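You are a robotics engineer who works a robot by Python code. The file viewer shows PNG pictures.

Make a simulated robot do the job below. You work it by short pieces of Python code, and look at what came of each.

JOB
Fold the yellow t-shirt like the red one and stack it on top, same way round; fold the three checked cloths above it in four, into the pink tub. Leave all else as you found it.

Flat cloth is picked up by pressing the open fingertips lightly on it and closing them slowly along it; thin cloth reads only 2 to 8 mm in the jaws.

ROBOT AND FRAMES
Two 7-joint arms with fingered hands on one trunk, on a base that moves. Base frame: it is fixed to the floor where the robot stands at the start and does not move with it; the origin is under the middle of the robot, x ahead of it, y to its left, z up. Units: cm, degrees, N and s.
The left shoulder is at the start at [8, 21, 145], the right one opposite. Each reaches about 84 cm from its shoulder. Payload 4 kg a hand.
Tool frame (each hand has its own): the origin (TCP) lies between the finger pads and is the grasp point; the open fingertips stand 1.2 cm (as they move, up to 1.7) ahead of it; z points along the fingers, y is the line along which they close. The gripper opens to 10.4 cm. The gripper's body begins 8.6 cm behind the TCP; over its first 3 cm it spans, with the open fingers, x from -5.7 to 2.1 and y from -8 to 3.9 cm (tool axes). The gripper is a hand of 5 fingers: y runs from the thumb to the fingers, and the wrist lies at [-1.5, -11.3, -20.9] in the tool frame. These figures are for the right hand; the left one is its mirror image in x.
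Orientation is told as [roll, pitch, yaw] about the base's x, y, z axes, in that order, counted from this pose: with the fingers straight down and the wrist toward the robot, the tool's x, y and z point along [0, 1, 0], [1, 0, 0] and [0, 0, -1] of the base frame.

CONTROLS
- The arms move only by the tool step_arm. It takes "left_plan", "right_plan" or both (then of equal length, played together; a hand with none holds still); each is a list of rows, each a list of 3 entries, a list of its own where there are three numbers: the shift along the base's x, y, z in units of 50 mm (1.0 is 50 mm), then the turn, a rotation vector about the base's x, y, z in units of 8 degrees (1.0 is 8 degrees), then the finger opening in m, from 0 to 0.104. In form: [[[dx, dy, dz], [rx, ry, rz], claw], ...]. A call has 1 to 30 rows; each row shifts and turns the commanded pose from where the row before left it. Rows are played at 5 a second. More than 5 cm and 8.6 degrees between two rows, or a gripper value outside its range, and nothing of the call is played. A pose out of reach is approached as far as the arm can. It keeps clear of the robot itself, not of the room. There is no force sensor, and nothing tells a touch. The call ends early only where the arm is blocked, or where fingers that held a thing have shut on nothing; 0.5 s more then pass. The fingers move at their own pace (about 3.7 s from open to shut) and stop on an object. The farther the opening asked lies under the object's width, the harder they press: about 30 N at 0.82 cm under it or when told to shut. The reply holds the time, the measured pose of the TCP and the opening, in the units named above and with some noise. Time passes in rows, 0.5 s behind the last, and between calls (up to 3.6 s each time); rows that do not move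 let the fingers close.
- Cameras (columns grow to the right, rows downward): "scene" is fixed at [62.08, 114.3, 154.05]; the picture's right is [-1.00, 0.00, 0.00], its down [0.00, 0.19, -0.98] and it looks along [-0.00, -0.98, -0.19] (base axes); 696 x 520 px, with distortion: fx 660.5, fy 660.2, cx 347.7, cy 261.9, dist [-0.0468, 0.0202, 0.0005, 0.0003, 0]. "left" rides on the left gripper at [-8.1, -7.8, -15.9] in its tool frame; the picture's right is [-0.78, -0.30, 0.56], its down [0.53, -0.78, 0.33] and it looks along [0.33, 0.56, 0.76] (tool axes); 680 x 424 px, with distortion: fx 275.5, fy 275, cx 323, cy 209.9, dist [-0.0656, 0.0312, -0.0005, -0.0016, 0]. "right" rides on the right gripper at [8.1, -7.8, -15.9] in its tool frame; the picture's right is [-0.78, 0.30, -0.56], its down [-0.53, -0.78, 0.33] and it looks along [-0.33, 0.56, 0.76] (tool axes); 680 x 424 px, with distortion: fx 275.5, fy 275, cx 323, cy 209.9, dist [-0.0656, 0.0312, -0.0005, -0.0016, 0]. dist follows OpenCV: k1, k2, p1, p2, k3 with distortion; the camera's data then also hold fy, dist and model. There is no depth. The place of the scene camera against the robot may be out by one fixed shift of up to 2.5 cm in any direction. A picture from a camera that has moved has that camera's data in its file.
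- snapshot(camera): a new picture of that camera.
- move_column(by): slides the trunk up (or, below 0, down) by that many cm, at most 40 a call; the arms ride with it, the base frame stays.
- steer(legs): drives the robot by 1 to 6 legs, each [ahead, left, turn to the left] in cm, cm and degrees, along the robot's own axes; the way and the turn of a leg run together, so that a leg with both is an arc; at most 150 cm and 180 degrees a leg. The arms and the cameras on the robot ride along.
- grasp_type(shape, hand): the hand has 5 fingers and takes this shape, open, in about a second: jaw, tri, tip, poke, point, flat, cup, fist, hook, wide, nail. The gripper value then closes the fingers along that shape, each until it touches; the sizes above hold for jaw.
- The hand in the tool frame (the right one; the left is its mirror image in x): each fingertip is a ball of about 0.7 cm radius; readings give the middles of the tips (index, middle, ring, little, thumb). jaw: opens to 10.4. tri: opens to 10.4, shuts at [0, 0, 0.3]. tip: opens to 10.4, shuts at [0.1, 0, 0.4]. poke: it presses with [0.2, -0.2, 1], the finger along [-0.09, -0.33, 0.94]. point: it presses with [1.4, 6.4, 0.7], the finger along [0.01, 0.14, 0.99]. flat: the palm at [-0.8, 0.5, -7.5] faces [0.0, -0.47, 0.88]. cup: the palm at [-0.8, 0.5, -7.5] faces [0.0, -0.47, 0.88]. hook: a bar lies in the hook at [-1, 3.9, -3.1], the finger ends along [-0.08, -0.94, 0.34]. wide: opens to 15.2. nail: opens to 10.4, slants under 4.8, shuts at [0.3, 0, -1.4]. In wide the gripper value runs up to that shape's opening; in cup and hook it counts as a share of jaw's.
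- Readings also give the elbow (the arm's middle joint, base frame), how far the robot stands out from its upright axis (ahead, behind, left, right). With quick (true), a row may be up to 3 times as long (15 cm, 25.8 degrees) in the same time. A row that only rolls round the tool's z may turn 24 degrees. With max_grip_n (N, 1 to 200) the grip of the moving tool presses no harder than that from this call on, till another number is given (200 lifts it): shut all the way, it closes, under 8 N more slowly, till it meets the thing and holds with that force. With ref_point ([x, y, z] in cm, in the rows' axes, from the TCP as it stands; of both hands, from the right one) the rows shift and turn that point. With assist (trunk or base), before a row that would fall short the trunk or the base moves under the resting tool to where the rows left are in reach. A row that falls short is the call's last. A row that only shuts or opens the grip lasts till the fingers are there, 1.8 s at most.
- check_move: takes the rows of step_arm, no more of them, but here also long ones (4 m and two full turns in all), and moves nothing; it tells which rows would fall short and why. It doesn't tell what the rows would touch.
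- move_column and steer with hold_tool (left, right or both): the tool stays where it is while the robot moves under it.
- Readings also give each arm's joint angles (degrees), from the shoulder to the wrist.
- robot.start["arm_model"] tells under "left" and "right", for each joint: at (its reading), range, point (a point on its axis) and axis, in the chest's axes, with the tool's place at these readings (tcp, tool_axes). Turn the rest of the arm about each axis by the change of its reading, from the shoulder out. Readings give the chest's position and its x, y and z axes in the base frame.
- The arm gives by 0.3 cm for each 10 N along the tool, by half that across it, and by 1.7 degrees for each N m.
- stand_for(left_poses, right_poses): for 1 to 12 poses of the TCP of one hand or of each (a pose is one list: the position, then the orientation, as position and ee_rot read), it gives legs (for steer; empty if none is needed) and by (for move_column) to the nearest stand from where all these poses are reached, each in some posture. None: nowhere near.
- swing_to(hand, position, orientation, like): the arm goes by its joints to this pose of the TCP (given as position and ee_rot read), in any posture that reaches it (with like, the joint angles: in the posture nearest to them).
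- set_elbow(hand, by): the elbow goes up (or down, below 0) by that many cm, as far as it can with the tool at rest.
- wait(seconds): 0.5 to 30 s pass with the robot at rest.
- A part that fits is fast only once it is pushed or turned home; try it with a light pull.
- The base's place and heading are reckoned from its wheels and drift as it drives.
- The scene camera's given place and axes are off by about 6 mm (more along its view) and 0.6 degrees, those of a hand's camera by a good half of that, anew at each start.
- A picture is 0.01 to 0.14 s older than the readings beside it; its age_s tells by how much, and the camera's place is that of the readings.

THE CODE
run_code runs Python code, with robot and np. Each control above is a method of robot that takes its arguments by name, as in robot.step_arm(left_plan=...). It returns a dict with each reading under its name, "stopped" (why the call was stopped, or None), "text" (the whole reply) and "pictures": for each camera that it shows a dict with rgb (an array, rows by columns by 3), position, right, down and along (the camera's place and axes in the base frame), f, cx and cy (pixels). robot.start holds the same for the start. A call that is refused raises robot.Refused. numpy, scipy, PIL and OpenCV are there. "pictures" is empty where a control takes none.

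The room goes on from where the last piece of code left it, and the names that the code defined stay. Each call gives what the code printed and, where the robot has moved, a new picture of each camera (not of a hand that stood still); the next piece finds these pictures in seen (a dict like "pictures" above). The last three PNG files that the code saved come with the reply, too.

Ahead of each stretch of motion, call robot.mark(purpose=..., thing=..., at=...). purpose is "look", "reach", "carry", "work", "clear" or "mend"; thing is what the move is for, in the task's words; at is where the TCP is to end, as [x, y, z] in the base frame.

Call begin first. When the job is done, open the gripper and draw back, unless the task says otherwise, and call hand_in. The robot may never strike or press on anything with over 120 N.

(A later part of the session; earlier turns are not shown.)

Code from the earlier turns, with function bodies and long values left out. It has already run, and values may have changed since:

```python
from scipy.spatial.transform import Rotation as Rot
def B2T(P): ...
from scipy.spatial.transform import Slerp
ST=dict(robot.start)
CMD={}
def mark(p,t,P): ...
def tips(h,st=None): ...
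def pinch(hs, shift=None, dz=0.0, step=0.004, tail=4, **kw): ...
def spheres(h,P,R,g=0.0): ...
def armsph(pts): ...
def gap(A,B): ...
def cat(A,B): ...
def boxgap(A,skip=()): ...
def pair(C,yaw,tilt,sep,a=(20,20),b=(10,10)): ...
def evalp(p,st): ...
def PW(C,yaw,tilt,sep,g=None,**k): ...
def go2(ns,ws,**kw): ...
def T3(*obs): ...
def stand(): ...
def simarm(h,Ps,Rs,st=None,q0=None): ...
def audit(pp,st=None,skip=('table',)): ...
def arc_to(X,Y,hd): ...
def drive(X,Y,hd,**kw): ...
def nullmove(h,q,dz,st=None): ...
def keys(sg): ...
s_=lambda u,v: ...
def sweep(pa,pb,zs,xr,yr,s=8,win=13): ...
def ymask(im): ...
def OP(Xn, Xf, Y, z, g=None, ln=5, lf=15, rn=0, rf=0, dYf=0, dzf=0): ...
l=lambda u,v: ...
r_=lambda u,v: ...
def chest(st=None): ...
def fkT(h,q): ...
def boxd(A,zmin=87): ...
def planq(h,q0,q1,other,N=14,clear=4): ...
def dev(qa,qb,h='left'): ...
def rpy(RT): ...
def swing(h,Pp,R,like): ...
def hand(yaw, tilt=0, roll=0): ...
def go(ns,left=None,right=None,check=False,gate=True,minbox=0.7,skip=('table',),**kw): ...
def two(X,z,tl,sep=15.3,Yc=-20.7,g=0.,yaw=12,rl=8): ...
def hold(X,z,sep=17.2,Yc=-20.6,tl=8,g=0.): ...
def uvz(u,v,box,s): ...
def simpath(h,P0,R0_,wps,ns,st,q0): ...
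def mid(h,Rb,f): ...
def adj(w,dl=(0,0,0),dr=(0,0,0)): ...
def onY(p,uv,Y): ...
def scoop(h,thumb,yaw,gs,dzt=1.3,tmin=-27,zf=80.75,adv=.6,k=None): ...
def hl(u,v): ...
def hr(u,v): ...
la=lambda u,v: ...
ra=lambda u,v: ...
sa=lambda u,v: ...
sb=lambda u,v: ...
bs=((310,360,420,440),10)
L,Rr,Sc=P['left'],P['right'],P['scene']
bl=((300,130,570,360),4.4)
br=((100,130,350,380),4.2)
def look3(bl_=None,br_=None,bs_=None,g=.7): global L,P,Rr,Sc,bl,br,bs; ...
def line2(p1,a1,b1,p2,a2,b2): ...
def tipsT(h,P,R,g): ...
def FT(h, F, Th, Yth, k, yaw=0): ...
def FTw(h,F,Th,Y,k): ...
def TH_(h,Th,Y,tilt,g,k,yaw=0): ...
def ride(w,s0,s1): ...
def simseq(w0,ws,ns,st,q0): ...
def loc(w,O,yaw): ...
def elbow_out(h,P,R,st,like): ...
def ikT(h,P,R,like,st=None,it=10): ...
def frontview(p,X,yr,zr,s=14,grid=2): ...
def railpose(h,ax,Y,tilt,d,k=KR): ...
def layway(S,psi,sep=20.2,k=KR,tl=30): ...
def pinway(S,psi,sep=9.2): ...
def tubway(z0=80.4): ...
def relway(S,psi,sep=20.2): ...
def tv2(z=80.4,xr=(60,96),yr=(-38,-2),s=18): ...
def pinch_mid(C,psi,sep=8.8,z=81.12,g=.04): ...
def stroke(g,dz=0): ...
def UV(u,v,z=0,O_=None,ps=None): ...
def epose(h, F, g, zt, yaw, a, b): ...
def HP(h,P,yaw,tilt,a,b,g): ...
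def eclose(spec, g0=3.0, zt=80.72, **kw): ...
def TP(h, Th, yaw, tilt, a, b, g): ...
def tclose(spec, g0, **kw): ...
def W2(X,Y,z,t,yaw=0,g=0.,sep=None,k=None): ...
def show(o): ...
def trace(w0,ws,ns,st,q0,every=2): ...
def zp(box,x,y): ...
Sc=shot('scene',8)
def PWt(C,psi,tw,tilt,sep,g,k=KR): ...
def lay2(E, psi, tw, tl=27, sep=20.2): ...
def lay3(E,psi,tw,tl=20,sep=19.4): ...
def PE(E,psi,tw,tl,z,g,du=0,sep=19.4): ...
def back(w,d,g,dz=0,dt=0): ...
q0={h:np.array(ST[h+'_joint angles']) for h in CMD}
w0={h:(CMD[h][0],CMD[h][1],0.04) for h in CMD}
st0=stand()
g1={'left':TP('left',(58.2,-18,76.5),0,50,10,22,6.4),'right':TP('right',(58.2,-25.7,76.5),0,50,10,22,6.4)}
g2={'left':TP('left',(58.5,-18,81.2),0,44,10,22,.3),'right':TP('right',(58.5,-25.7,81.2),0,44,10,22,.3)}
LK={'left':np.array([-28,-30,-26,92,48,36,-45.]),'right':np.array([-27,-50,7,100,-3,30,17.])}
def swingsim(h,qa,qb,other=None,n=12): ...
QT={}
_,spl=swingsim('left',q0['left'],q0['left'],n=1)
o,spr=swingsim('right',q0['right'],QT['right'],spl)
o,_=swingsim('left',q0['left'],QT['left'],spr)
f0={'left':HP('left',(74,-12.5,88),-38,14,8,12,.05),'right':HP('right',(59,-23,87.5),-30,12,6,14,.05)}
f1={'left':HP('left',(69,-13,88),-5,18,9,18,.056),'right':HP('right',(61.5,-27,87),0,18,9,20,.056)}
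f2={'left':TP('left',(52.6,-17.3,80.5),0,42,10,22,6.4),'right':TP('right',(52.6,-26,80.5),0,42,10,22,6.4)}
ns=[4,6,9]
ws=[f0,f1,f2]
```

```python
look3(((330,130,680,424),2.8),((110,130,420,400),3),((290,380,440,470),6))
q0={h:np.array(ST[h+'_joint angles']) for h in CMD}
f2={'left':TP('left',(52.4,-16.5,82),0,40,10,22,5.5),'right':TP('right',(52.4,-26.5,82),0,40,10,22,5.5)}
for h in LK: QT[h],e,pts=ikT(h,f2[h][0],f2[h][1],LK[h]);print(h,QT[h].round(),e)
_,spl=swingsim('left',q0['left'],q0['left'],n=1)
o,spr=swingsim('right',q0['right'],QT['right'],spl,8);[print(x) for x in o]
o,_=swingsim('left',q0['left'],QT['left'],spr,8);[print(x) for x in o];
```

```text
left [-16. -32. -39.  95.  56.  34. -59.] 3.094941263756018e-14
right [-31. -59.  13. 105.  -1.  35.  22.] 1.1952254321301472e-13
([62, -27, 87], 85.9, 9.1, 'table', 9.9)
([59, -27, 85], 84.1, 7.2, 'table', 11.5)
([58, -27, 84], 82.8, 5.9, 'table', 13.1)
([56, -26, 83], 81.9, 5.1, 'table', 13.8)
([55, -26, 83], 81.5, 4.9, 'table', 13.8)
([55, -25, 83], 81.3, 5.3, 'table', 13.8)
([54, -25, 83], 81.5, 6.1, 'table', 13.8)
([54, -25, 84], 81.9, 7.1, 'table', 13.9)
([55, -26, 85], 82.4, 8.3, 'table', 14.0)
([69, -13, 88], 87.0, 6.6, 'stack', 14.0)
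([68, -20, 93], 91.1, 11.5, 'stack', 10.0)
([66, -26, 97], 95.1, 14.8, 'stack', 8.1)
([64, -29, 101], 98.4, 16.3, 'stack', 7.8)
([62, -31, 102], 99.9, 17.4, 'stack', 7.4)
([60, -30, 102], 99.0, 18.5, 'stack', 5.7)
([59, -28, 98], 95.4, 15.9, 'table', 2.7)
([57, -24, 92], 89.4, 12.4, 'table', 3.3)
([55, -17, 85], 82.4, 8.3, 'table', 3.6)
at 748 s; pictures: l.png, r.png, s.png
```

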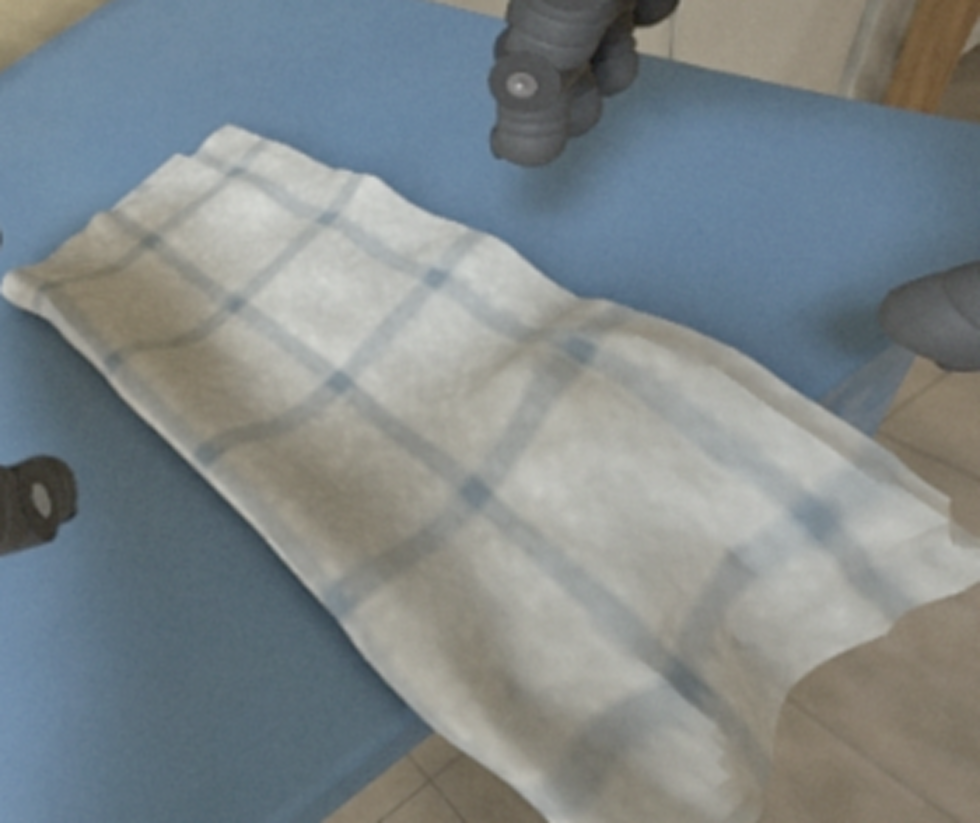

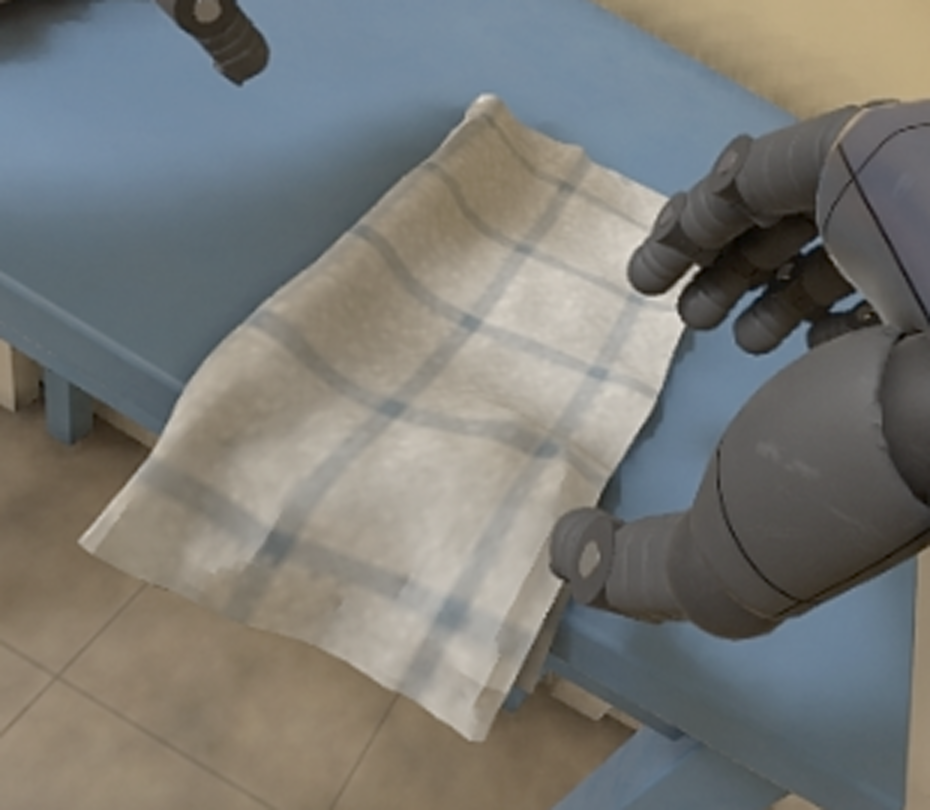

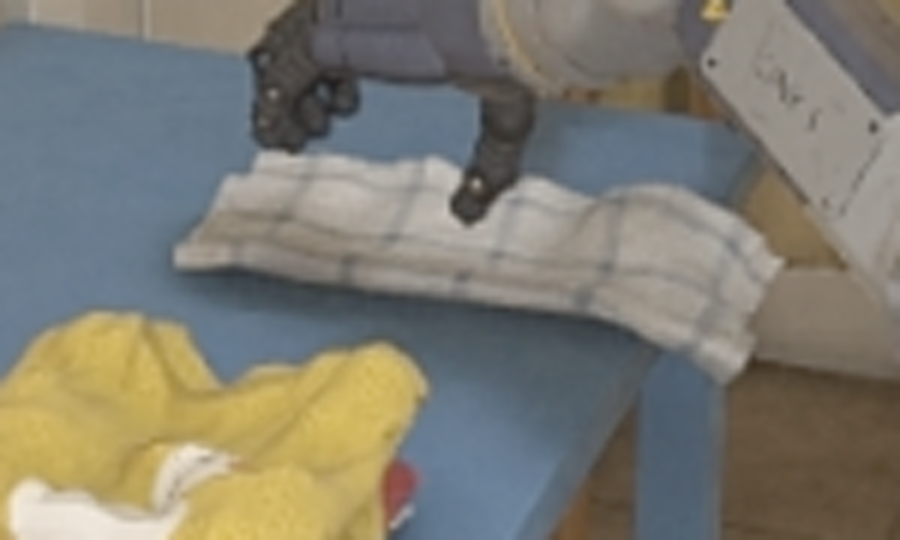

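```python
print('closed',T3((Rr,zp(br,83,545)),(Sc,zp(bs,727,383))),'open top',T3((Rr,zp(br,480,740)),(Sc,zp(bs,783,262))))
print(T3((L,zp(bl,683,685)),(Rr,zp(br,270,548))),T3((L,zp(bl,815,517)),(Rr,zp(br,450,612))),T3((L,zp(bl,578,350)),(Rr,zp(br,545,443))),T3((L,zp(bl,948,498)),(Rr,zp(br,530,692))))
mark('reach','white checked cloth',f2['right'][0]);swing('right',f2['right'][0],f2['right'][1],QT['right'])
mark('reach','white checked cloth',f2['left'][0]);swing('left',f2['left'][0],f2['left'][1],QT['left'])
look3(((240,130,560,400),3),((130,130,450,400),3),None)
```

```text
closed (array([ 56.2, -16.9,  78.2]), [0.44, 0.44]) open top (array([ 56.7, -28.1,  78.7]), [0.26, 0.26])
(array([ 57.5, -21. ,  79.8]), [0.08, 0.08]) (array([ 58.1, -25.8,  80.3]), [0.04, 0.04]) (array([ 63.2, -25.6,  81.7]), [0.04, 0.04]) (array([ 57.6, -28.5,  79.4]), [0.21, 0.21])
t 750.0 stopped None base [27.1 -8.8] 0.3 chest z 124.16
left [ 69.04 -12.88  88.18] err [0.04 0.12 0.18] [-0.1 -0.  -0. ] w 5.51 elbow [35. 20. 95.] q [  82.   13. -128.  109.  -14.  -46.   45.]
right [ 54.79 -26.09  84.58] err [ 0.   -0.06 -0.02] [ 0.1 -0.1 -0.1] w 5.54 elbow [ 12. -43. 110.] q [-31. -59.  13. 105.  -2.  35.  22.]
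t 754.3 stopped None base [27.1 -8.8] 0.3 chest z 124.13
left [ 54.77 -17.04  84.64] err [-0.01 -0.06  0.04] [ 0.  -0.  -0.2] w 5.51 elbow [ 18.  18. 100.] q [-14. -34. -39.  96.  54.  33. -57.]
right [ 54.63 -26.08  84.67] err [-0.15 -0.05  0.07] [ 0.1 -0.   0. ] w 5.54 elbow [ 12. -43. 110.] q [-31. -59.  13. 105.  -2.  35.  22.]
at 754 s; pictures: scene, right, left, l.png, r.png, s.png
```

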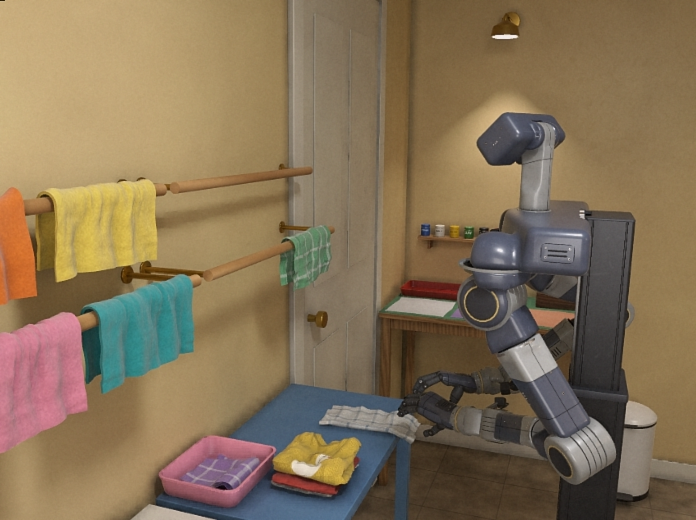

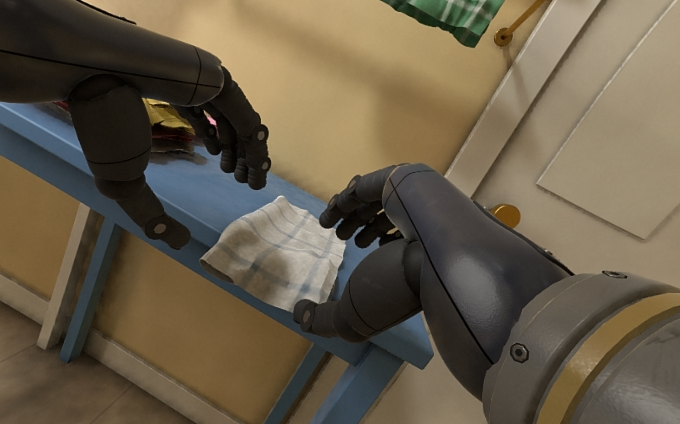

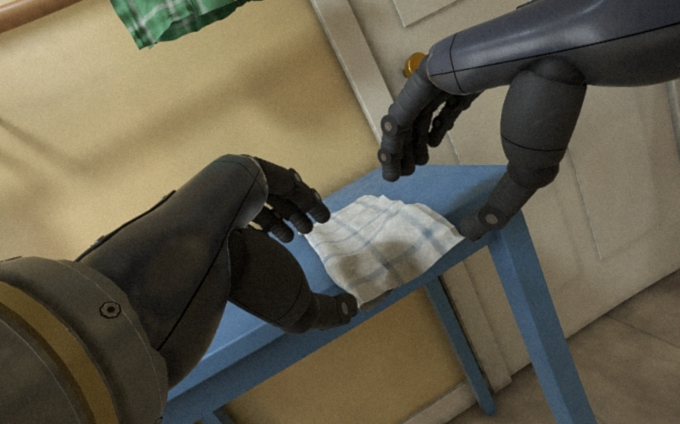

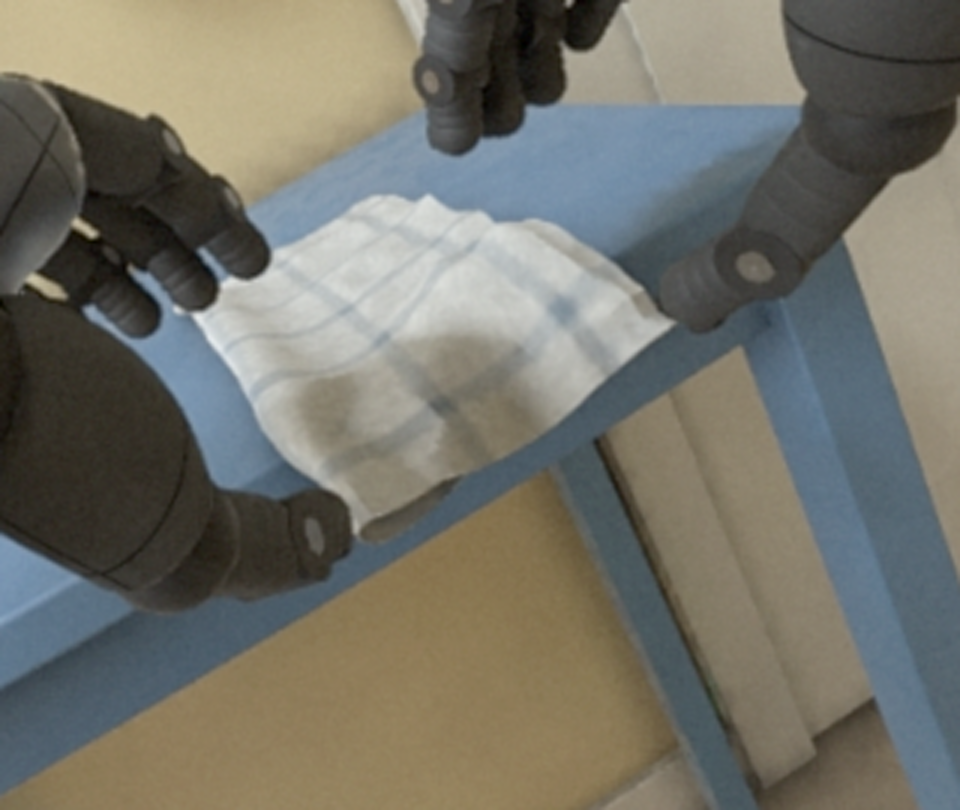

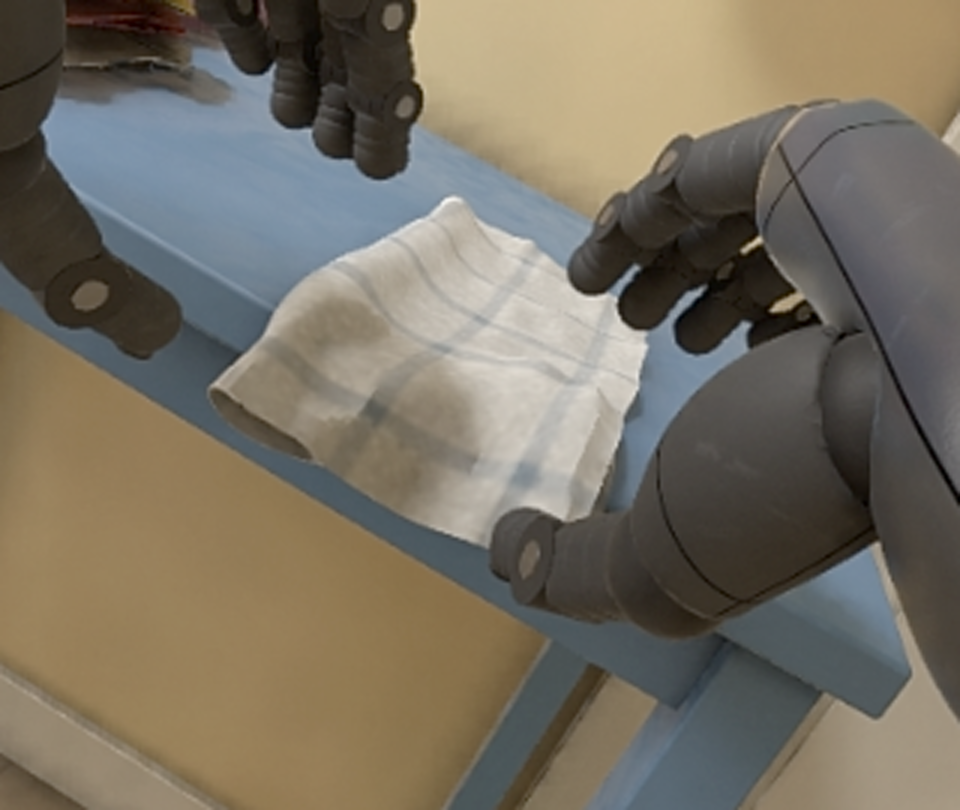

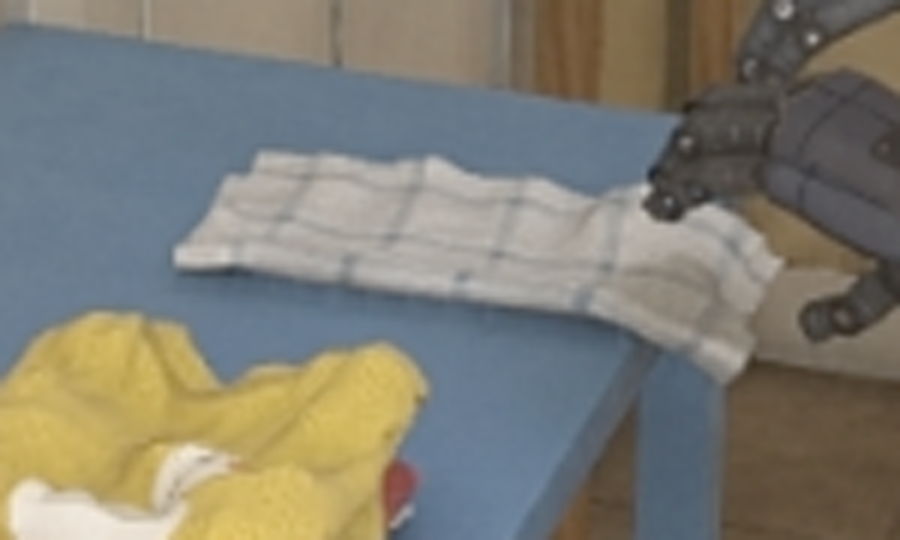

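```python
print('closed',T3((L,zp(bl,360,540)),(Rr,zp(br,210,395))))
g0={'left':TP('left',(52.8,-17.8,77.6),0,47,10,22,6.4),'right':TP('right',(52.8,-26.3,77.6),0,47,10,22,6.4)}
g1={'left':TP('left',(54.6,-18.4,75.7),0,52,10,22,7.0),'right':TP('right',(54.6,-26.2,75.7),0,52,10,22,7.0)}
q0={h:np.array(ST[h+'_joint angles']) for h in CMD};w0={h:(CMD[h][0],CMD[h][1],0.055) for h in CMD}
show(simseq(w0,[g0,g1],[4,3],stand(),q0));print(tipsT('left',g1['left'][0],g1['left'][1],7).round(1).tolist())
r=go2([4,3],[g0,g1])
look3(((280,150,500,340),4.5),((150,130,400,340),4),None)
```

```text
closed (array([ 55.4, -17.3,  78.9]), [0.04, 0.04])
{'left': (0.0, 33, 11.9, 'stack'), 'right': (0.0, 7, 24.5, 'stack')} 1.2 {'left': [-18.0, -17.0, -45.0, 70.0, 47.0, 54.0, -43.0], 'right': [-26.0, -43.0, 13.0, 82.0, -8.0, 54.0, 19.0]}
[[59.2, -20.4, 82.6], [59.9, -18.8, 82.5], [60.3, -17.2, 82.6], [59.8, -15.2, 83.3], [54.6, -18.4, 75.7]]
t 756.2 stopped None base [27.1 -8.8] 0.3 chest z 124.13
left [ 56.86 -19.    79.37] err [ 0.05 -0.    0.02] [ 0.1  0.1 -0.2] w 7.15 elbow [25. 16. 96.] q [-17. -18. -44.  71.  45.  54. -42.]
right [ 56.73 -25.59  79.37] err [-0.07  0.01  0.02] [ 0.  -0.1 -0.1] w 7.05 elbow [ 16. -40. 104.] q [-29. -44.  12.  82.  -4.  54.  16.]
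at 756 s; pictures: scene, right, left, l.png, r.png, s.png
```

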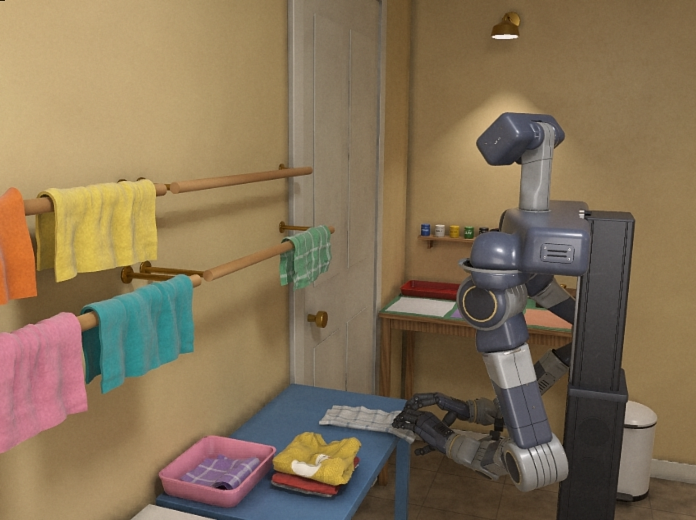

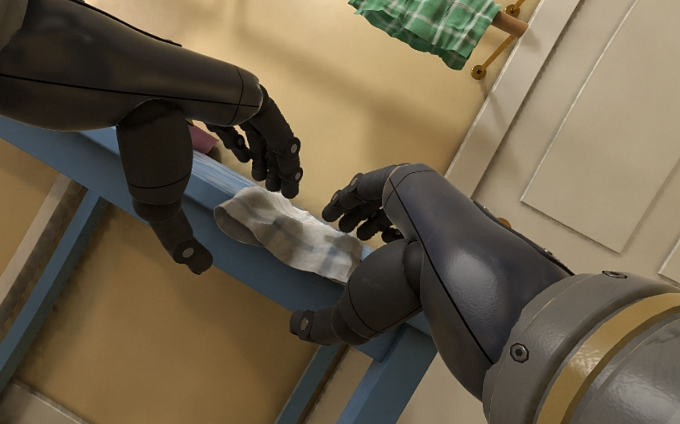

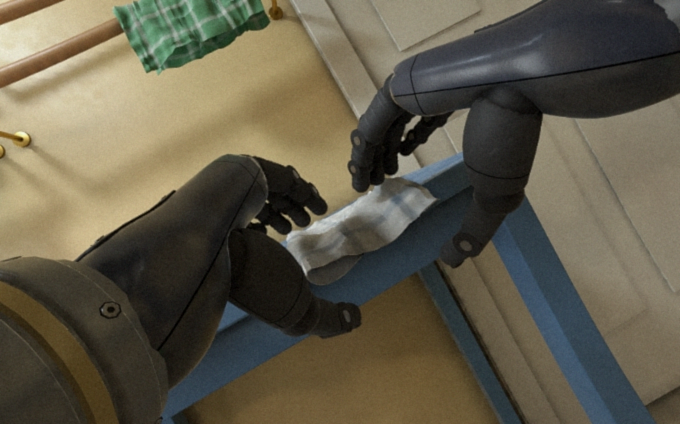

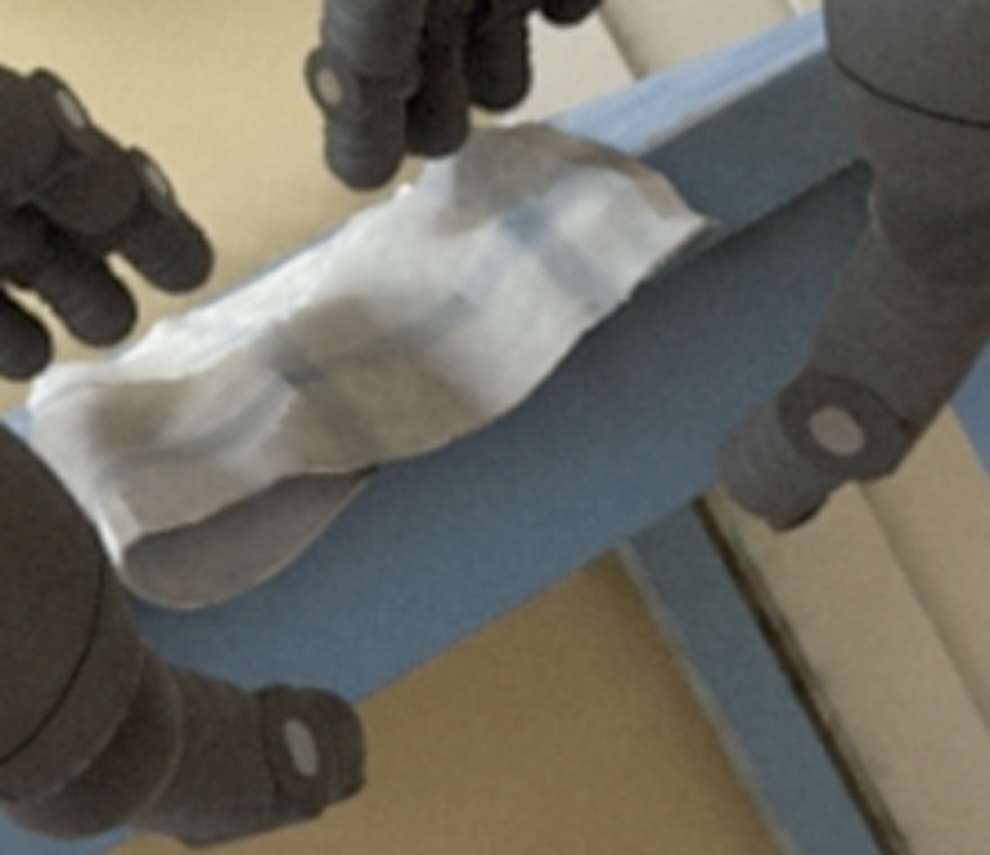

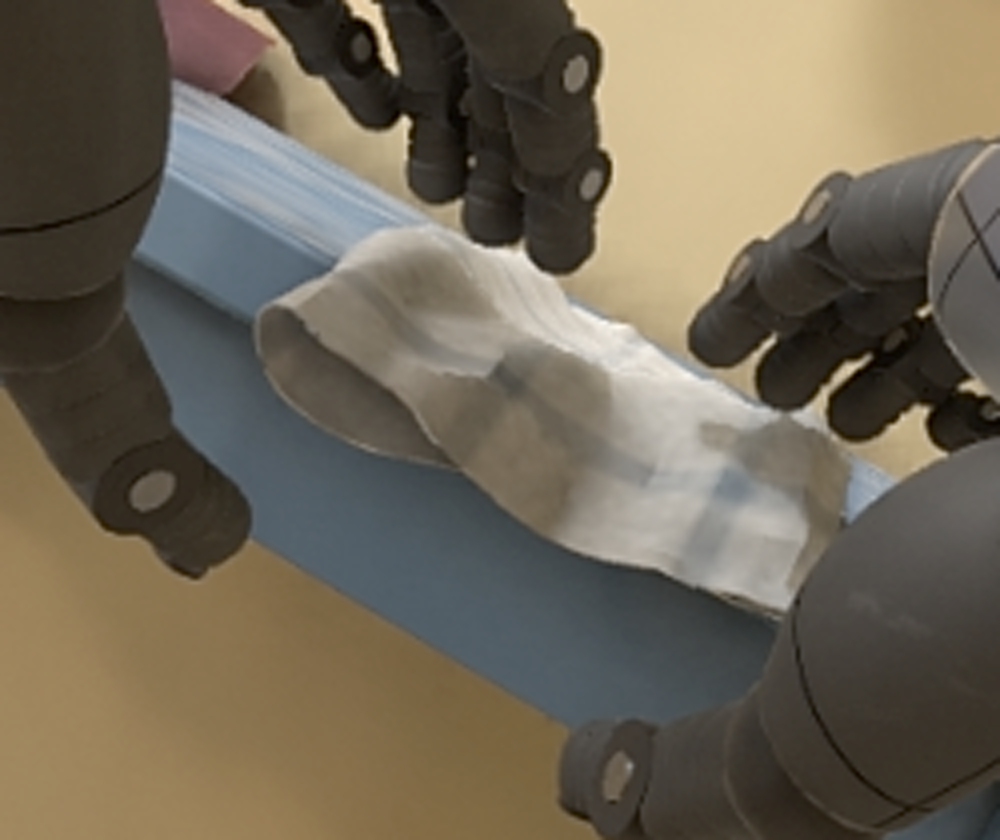

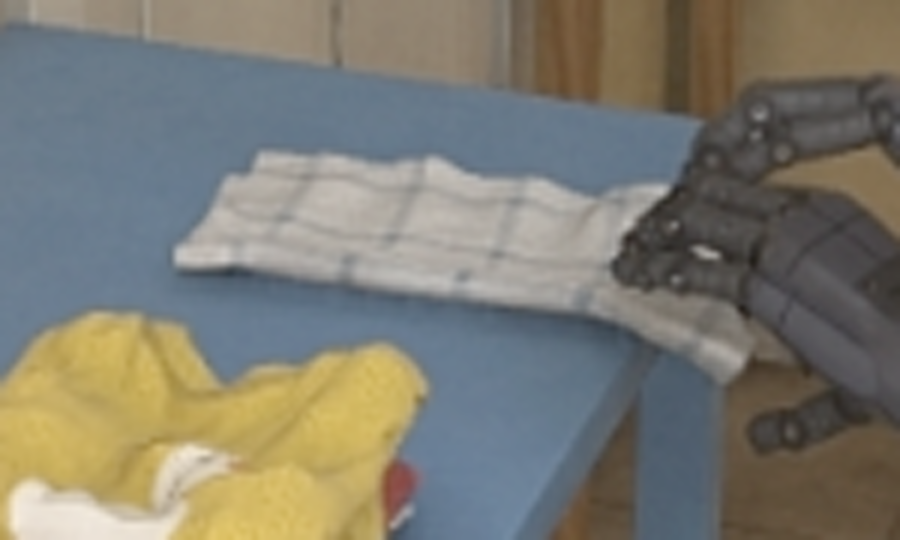

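```python
YL,YR=-18.7,-26.3
g2={'left':TP('left',(58.3,YL,76.0),0,52,10,22,7.0),'right':TP('right',(58.4,YR,76.0),0,52,10,22,7.0)}
g3={'left':TP('left',(58.3,YL,78.8),0,48,10,22,7.0),'right':TP('right',(58.4,YR,78.8),0,48,10,22,7.0)}
g4={'left':TP('left',(57.9,YL,81.0),0,44,10,22,6.0),'right':TP('right',(58.3,YR,81.0),0,44,10,22,6.0)}
r=go2([4,3,3],[g2,g3,g4])
for h in CMD: print(B2T(tips(h)).round(2).tolist())
look3(((260,130,500,340),4),((150,130,400,340),4),None)
```

```text
t 759.5 stopped None base [27.1 -8.8] 0.3 chest z 124.06
left [ 60.32 -19.26  83.95] err [ 0.06 -0.04  0.01] [ 0.   0.1 -0.1] w 5.95 elbow [23. 16. 97.] q [-10. -22. -43.  88.  56.  34. -57.]
right [ 60.68 -25.78  83.92] err [ 0.02 -0.   -0.02] [ 0.1 -0.1  0.1] w 5.9 elbow [ 16. -43. 105.] q [-35. -48.  18.  99.  -3.  32.  24.]
[[62.79, -20.54, 86.46], [63.5, -18.98, 86.14], [63.89, -17.32, 86.28], [63.75, -15.5, 86.94], [58.03, -18.79, 80.96]]
[[63.11, -24.47, 86.47], [63.83, -25.99, 86.16], [64.26, -27.8, 86.17], [64.19, -29.56, 87.01], [58.35, -26.31, 80.95]]
at 759 s; pictures: scene, right, left, l.png, r.png, s.png
```

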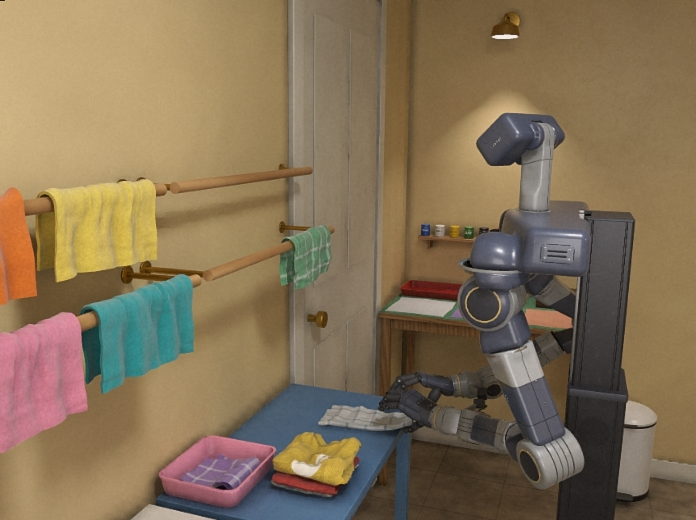

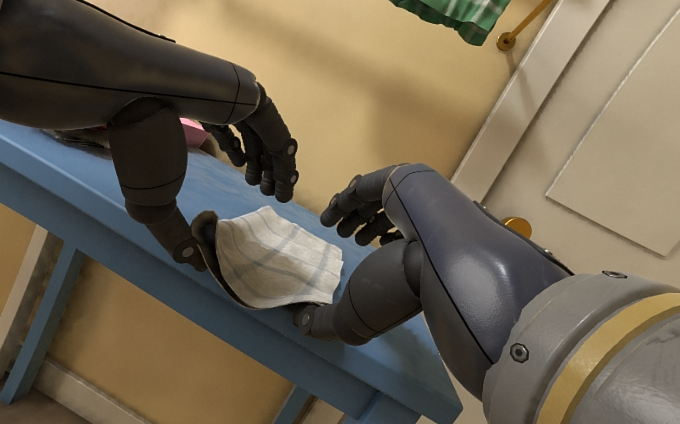

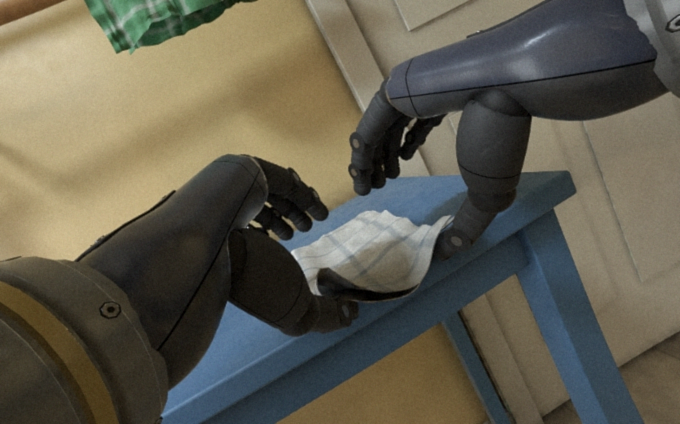

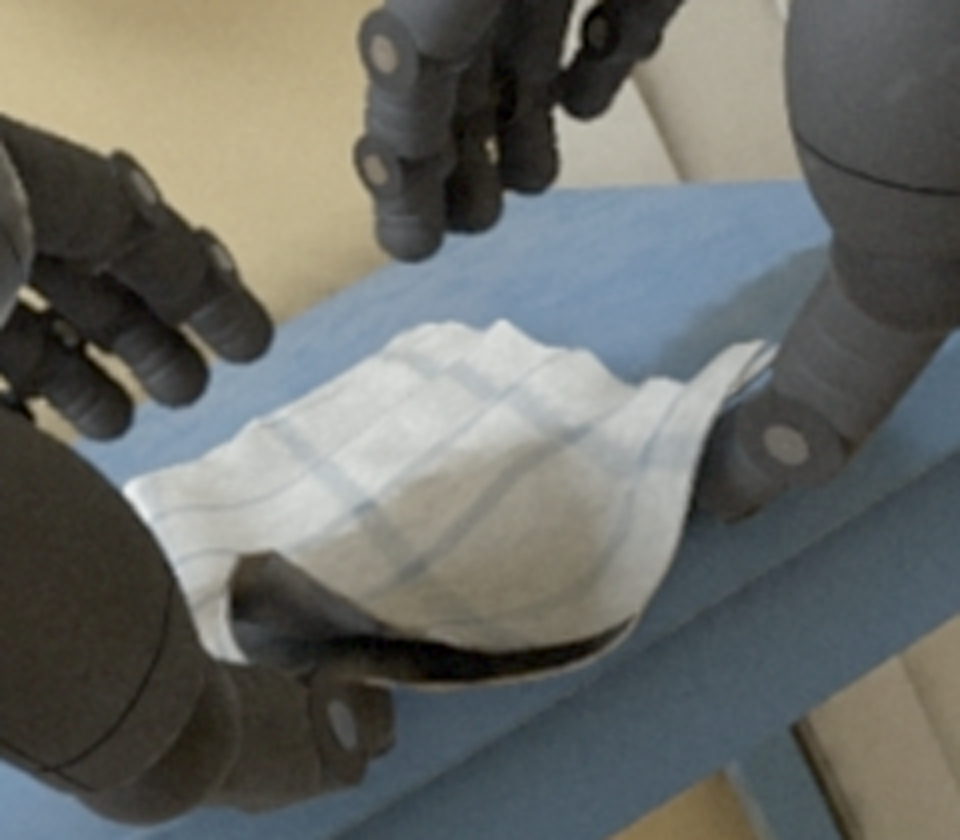

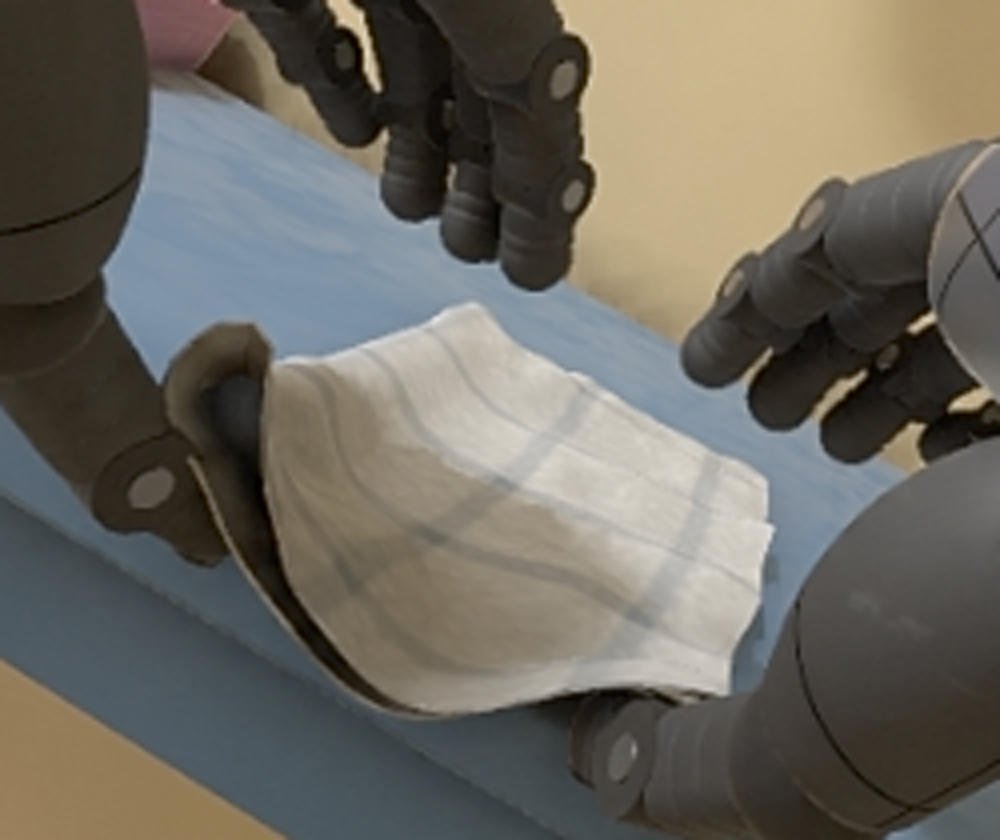

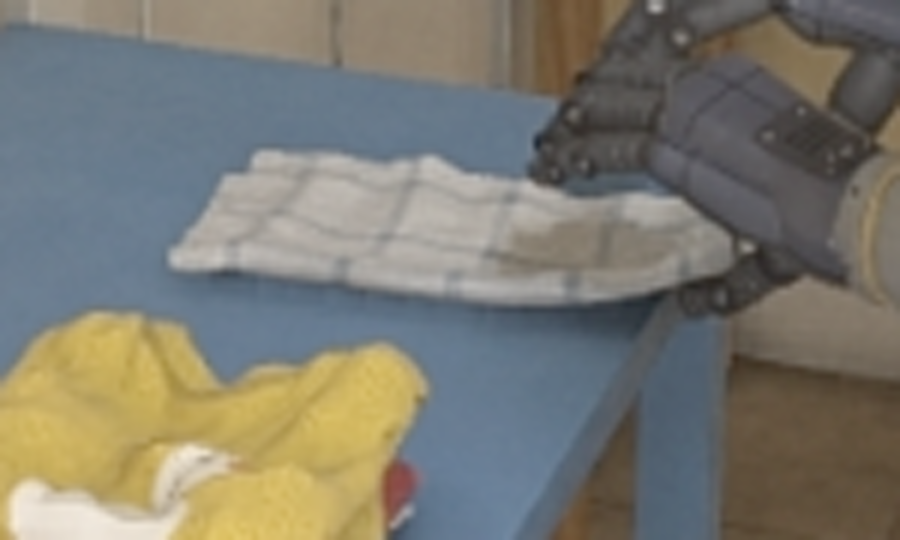

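```python
r=tclose({'left':((57.9,YL,81.0),(58.2,YL,81.25),0,44,10,22),'right':((58.3,YR,81.0),(58.6,YR+.05,81.25),0,44,10,22)},5.9,max_grip_n=13)
look3()
```

```text
t 763.1 stopped None base [27.1 -8.8] 0.3 chest z 124.06
left [ 58.71 -18.78  82.15] err [ 0.04 -0.03  0.04] [ 0.   0.1 -0.1] w 0.0 elbow [23. 16. 97.] q [-13. -23. -41.  85.  53.  37. -52.]
right [ 59.08 -26.17  82.14] err [0.01 0.02 0.03] [ 0.1 -0.1  0.2] w 0.0 elbow [ 15. -43. 106.] q [-34. -48.  17.  96.  -4.  37.  23.]
left [[58.78, -19.64, 82.04], [59.56, -18.04, 81.67], [59.74, -16.23, 81.78], [59.57, -14.4, 82.49], [58.34, -18.81, 81.03]]
right [[59.58, -25.24, 82.35], [60.03, -26.96, 81.91], [60.15, -28.67, 81.69], [60.04, -30.53, 82.57], [58.74, -26.14, 81.22]]
at 764 s; pictures: scene, right, left, l.png, r.png, s.png
```

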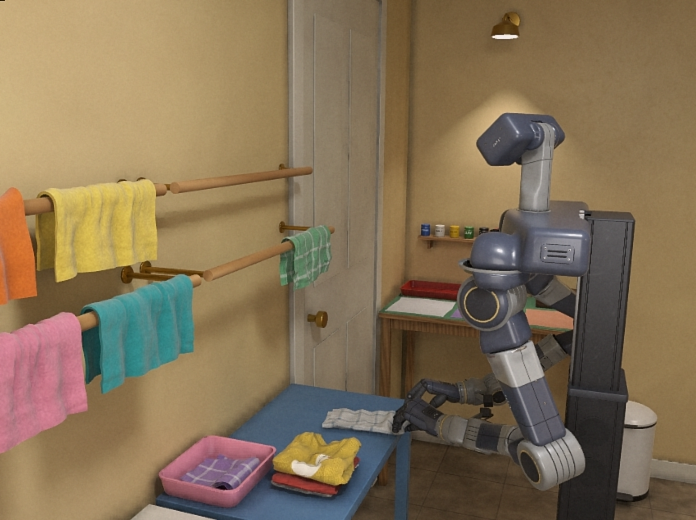

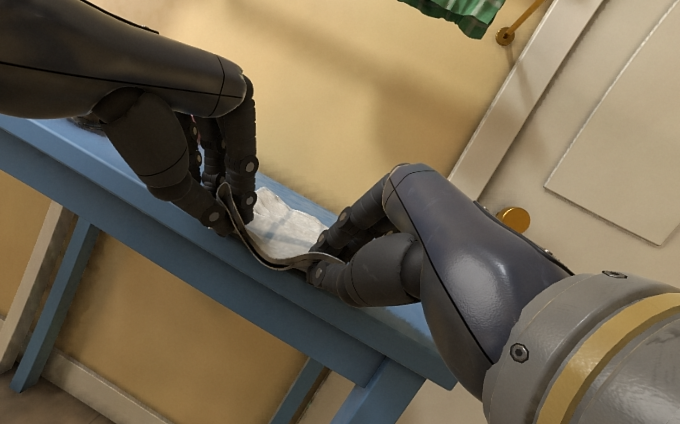

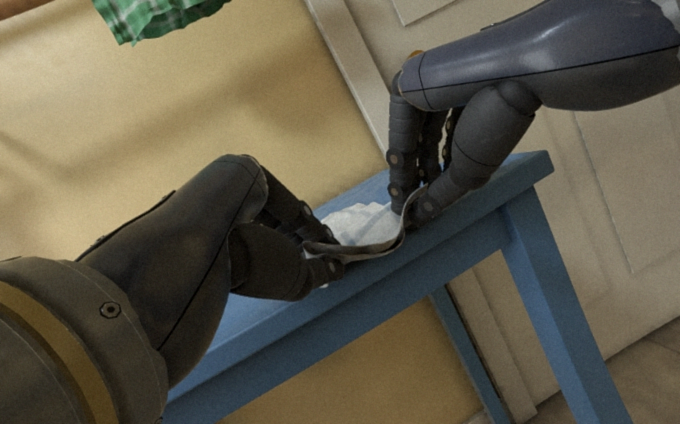

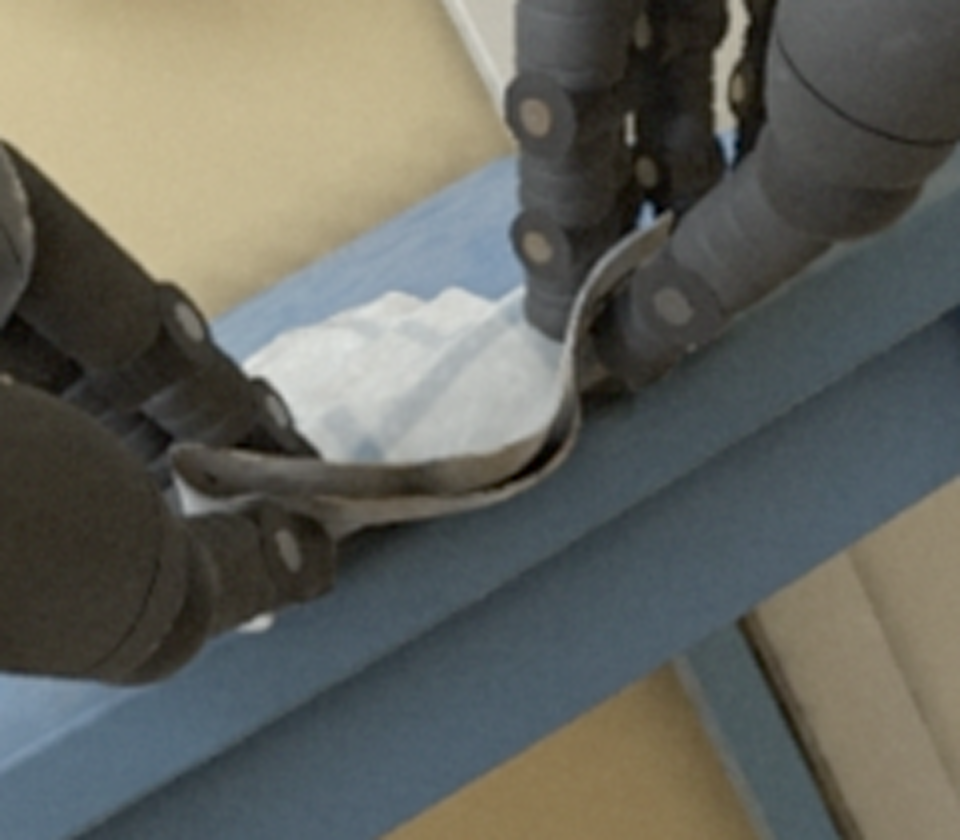

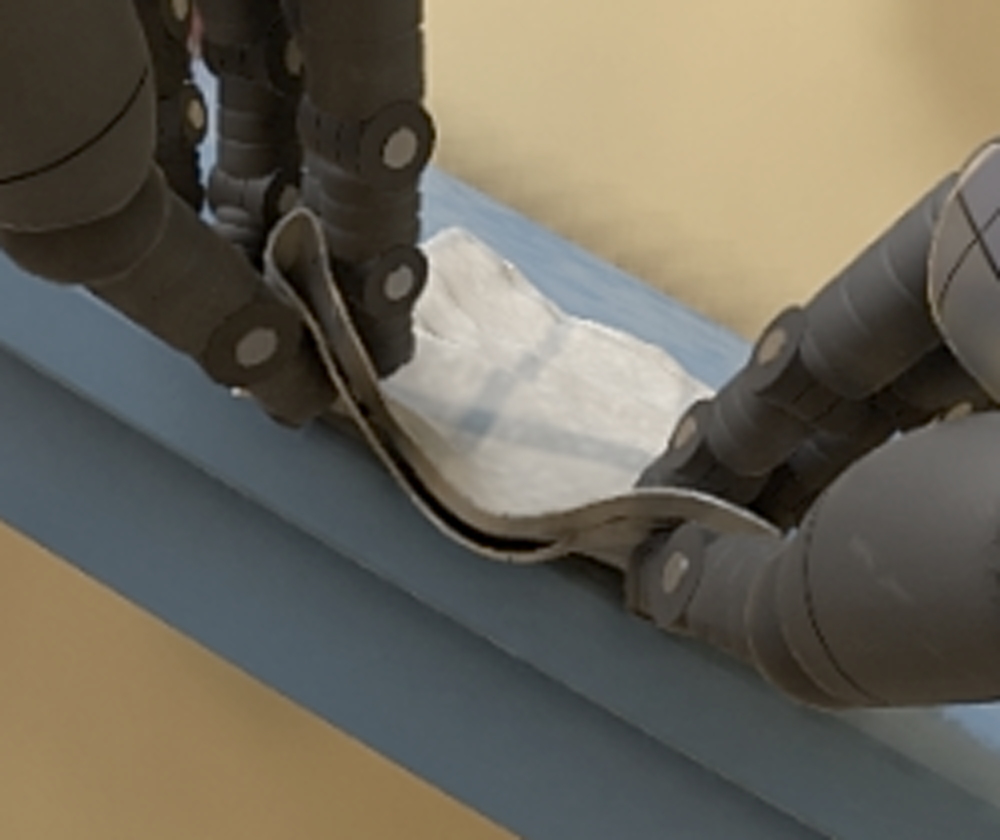

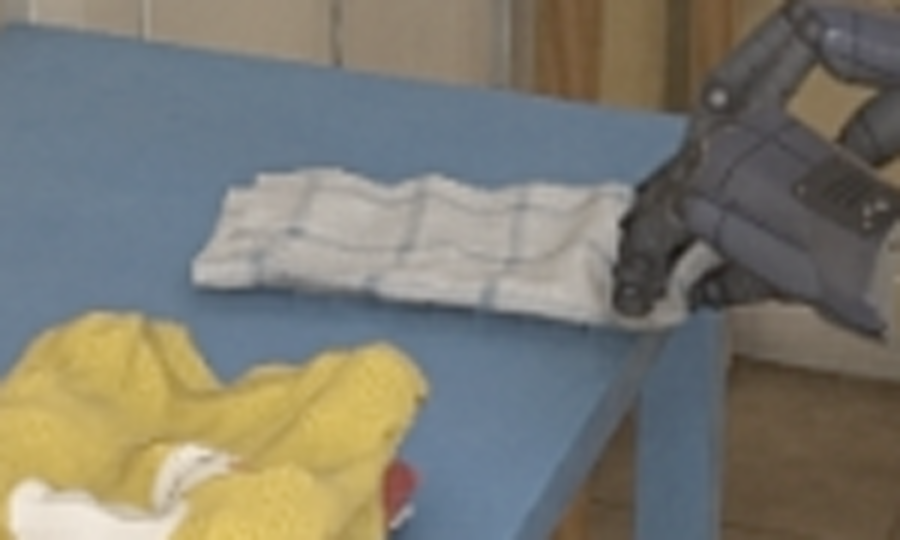

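```python
SEP=8.0
up=[W2(63.5,-18.5,85.5,38,-3,sep=7.8),W2(73.5,-12.5,91.5,30,-4),W2(80.5,-9,101,30,-3),W2(81,-6.5,108,30,-1)]
ns=[5,6,5,4]
q0={h:np.array(ST[h+'_joint angles']) for h in CMD};w0={h:(CMD[h][0],CMD[h][1],0.) for h in CMD}
trace(w0,up,ns,stand(),q0);show(simseq(w0,up,ns,stand(),q0))
```

```text
left [[-13, -23, -42, 85], [-13, -25, -36, 91], [-10, -26, -31, 97], [9, -29, -35, 102], [35, -32, -43, 106], [50, -28, -53, 108], [64, -21, -67, 109], [93, -16, -97, 109], [106, -32, -99, 110], [107, -46, -96, 113], [107, -57, -96, 116]] err 5.7 mg 0
right [[-33, -48, 17, 95], [-32, -48, 15, 100], [-31, -45, 14, 105], [-33, -41, 14, 110], [-38, -34, 18, 112], [-48, -25, 26, 114], [-56, -15, 36, 114], [-59, -1, 45, 113], [-56, 11, 47, 113], [-55, 19, 45, 114], [-53, 26, 43, 115]] err 0.0 mg 18
{'left': (5.7, 0, 4.0, 'stack'), 'right': (0.0, 18, 1.0, 'green')} -1.2 {'left': [107.0, -57.0, -96.0, 116.0, 3.0, -77.0, -51.0], 'right': [-53.0, 26.0, 43.0, 115.0, 4.0, -65.0, -7.0]}
at 764 s; pictures: none, as the robot has not moved
```

```python
for pts in [[(62,-17,85,38,-6),(69,-11.5,89,32,-8),(77.5,-8.5,95.5,30,-5),(81,-7,102,30,-2)],[(62,-17,85,38,-8),(69,-12.5,89,30,-14),(77.5,-10,95.5,28,-12),(81,-8,102,28,-6)],[(62.5,-18,85,36,-8),(70,-13.5,88.5,28,-15),(78,-10.5,94,26,-14),(82,-8,102,28,-8)]]:
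    up=[W2(*p) for p in pts]+[W2(81,-5,108,30,0)];ns=[5,5,5,4,4]
    trace(w0,up,ns,stand(),q0);show(simseq(w0,up,ns,stand(),q0))
```

```text
left [[-13, -23, -42, 85], [-17, -26, -32, 92], [-19, -28, -23, 99], [-15, -28, -17, 104], [-3, -26, -17, 107], [5, -20, -18, 109], [10, -13, -20, 110], [12, -4, -21, 109], [12, 3, -21, 109], [11, 10, -21, 110], [11, 14, -20, 113], [11, 18, -20, 115]] err 0.0 mg 31
right [[-33, -48, 17, 95], [-28, -48, 12, 101], [-23, -46, 7, 106], [-18, -43, 2, 110], [-13, -36, -3, 113], [-7, -29, -10, 114], [-9, -19, -10, 114], [-10, -8, -9, 113], [-10, 0, -8, 112], [-10, 8, -8, 111], [-10, 14, -8, 112], [-11, 19, -9, 113]] err 0.0 mg 18
{'left': (0.0, 31, 2.0, 'stack'), 'right': (0.0, 18, 0.9, 'green')} 2.0 {'left': [12.0, 21.0, -19.0, 116.0, 22.0, -65.0, 5.0], 'right': [-12.0, 22.0, -9.0, 113.0, 6.0, -63.0, 13.0]}
left [[-13, -23, -42, 85], [-18, -26, -30, 92], [-22, -27, -20, 99], [-20, -27, -13, 104], [-12, -22, -10, 107], [-8, -15, -7, 108], [-6, -7, -6, 107], [-4, 1, -5, 106], [-4, 8, -4, 106], [-4, 13, -3, 107], [-4, 16, -3, 111], [-4, 18, -2, 114]] err 0.0 mg 31
right [[-33, -48, 17, 95], [-27, -48, 11, 101], [-20, -46, 5, 106], [-12, -43, -2, 110], [-3, -38, -10, 114], [11, -33, -23, 116], [16, -24, -30, 116], [20, -12, -37, 115], [20, -1, -41, 114], [19, 10, -41, 113], [18, 18, -41, 113], [16, 24, -41, 114]] err 0.0 mg 18
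{'left': (0.0, 31, 2.2, 'stack'), 'right': (0.0, 18, 0.9, 'green')} 2.0 {'left': [-3.0, 20.0, -2.0, 116.0, 21.0, -67.0, -0.0], 'right': [15.0, 27.0, -41.0, 113.0, 7.0, -62.0, 27.0]}
left [[-13, -23, -42, 85], [-16, -26, -32, 92], [-14, -27, -25, 99], [-1, -27, -25, 104], [11, -22, -27, 106], [15, -12, -27, 105], [16, -4, -27, 104], [17, 4, -27, 102], [17, 11, -27, 102], [16, 17, -26, 104], [15, 20, -25, 108], [15, 21, -24, 113]] err 0.0 mg 31
right [[-33, -48, 17, 95], [-28, -48, 13, 101], [-23, -46, 8, 107], [-16, -43, 2, 111], [-6, -36, -6, 114], [8, -29, -19, 115], [12, -21, -26, 114], [14, -11, -32, 113], [14, 0, -35, 112], [13, 11, -36, 111], [12, 18, -36, 112], [11, 23, -36, 113]] err 0.0 mg 18
{'left': (0.0, 31, 2.8, 'stack'), 'right': (0.0, 18, 0.9, 'green')} 2.0 {'left': [15.0, 21.0, -23.0, 116.0, 22.0, -64.0, 6.0], 'right': [11.0, 26.0, -36.0, 113.0, 7.0, -62.0, 24.0]}
at 764 s; pictures: none, as the robot has not moved
```

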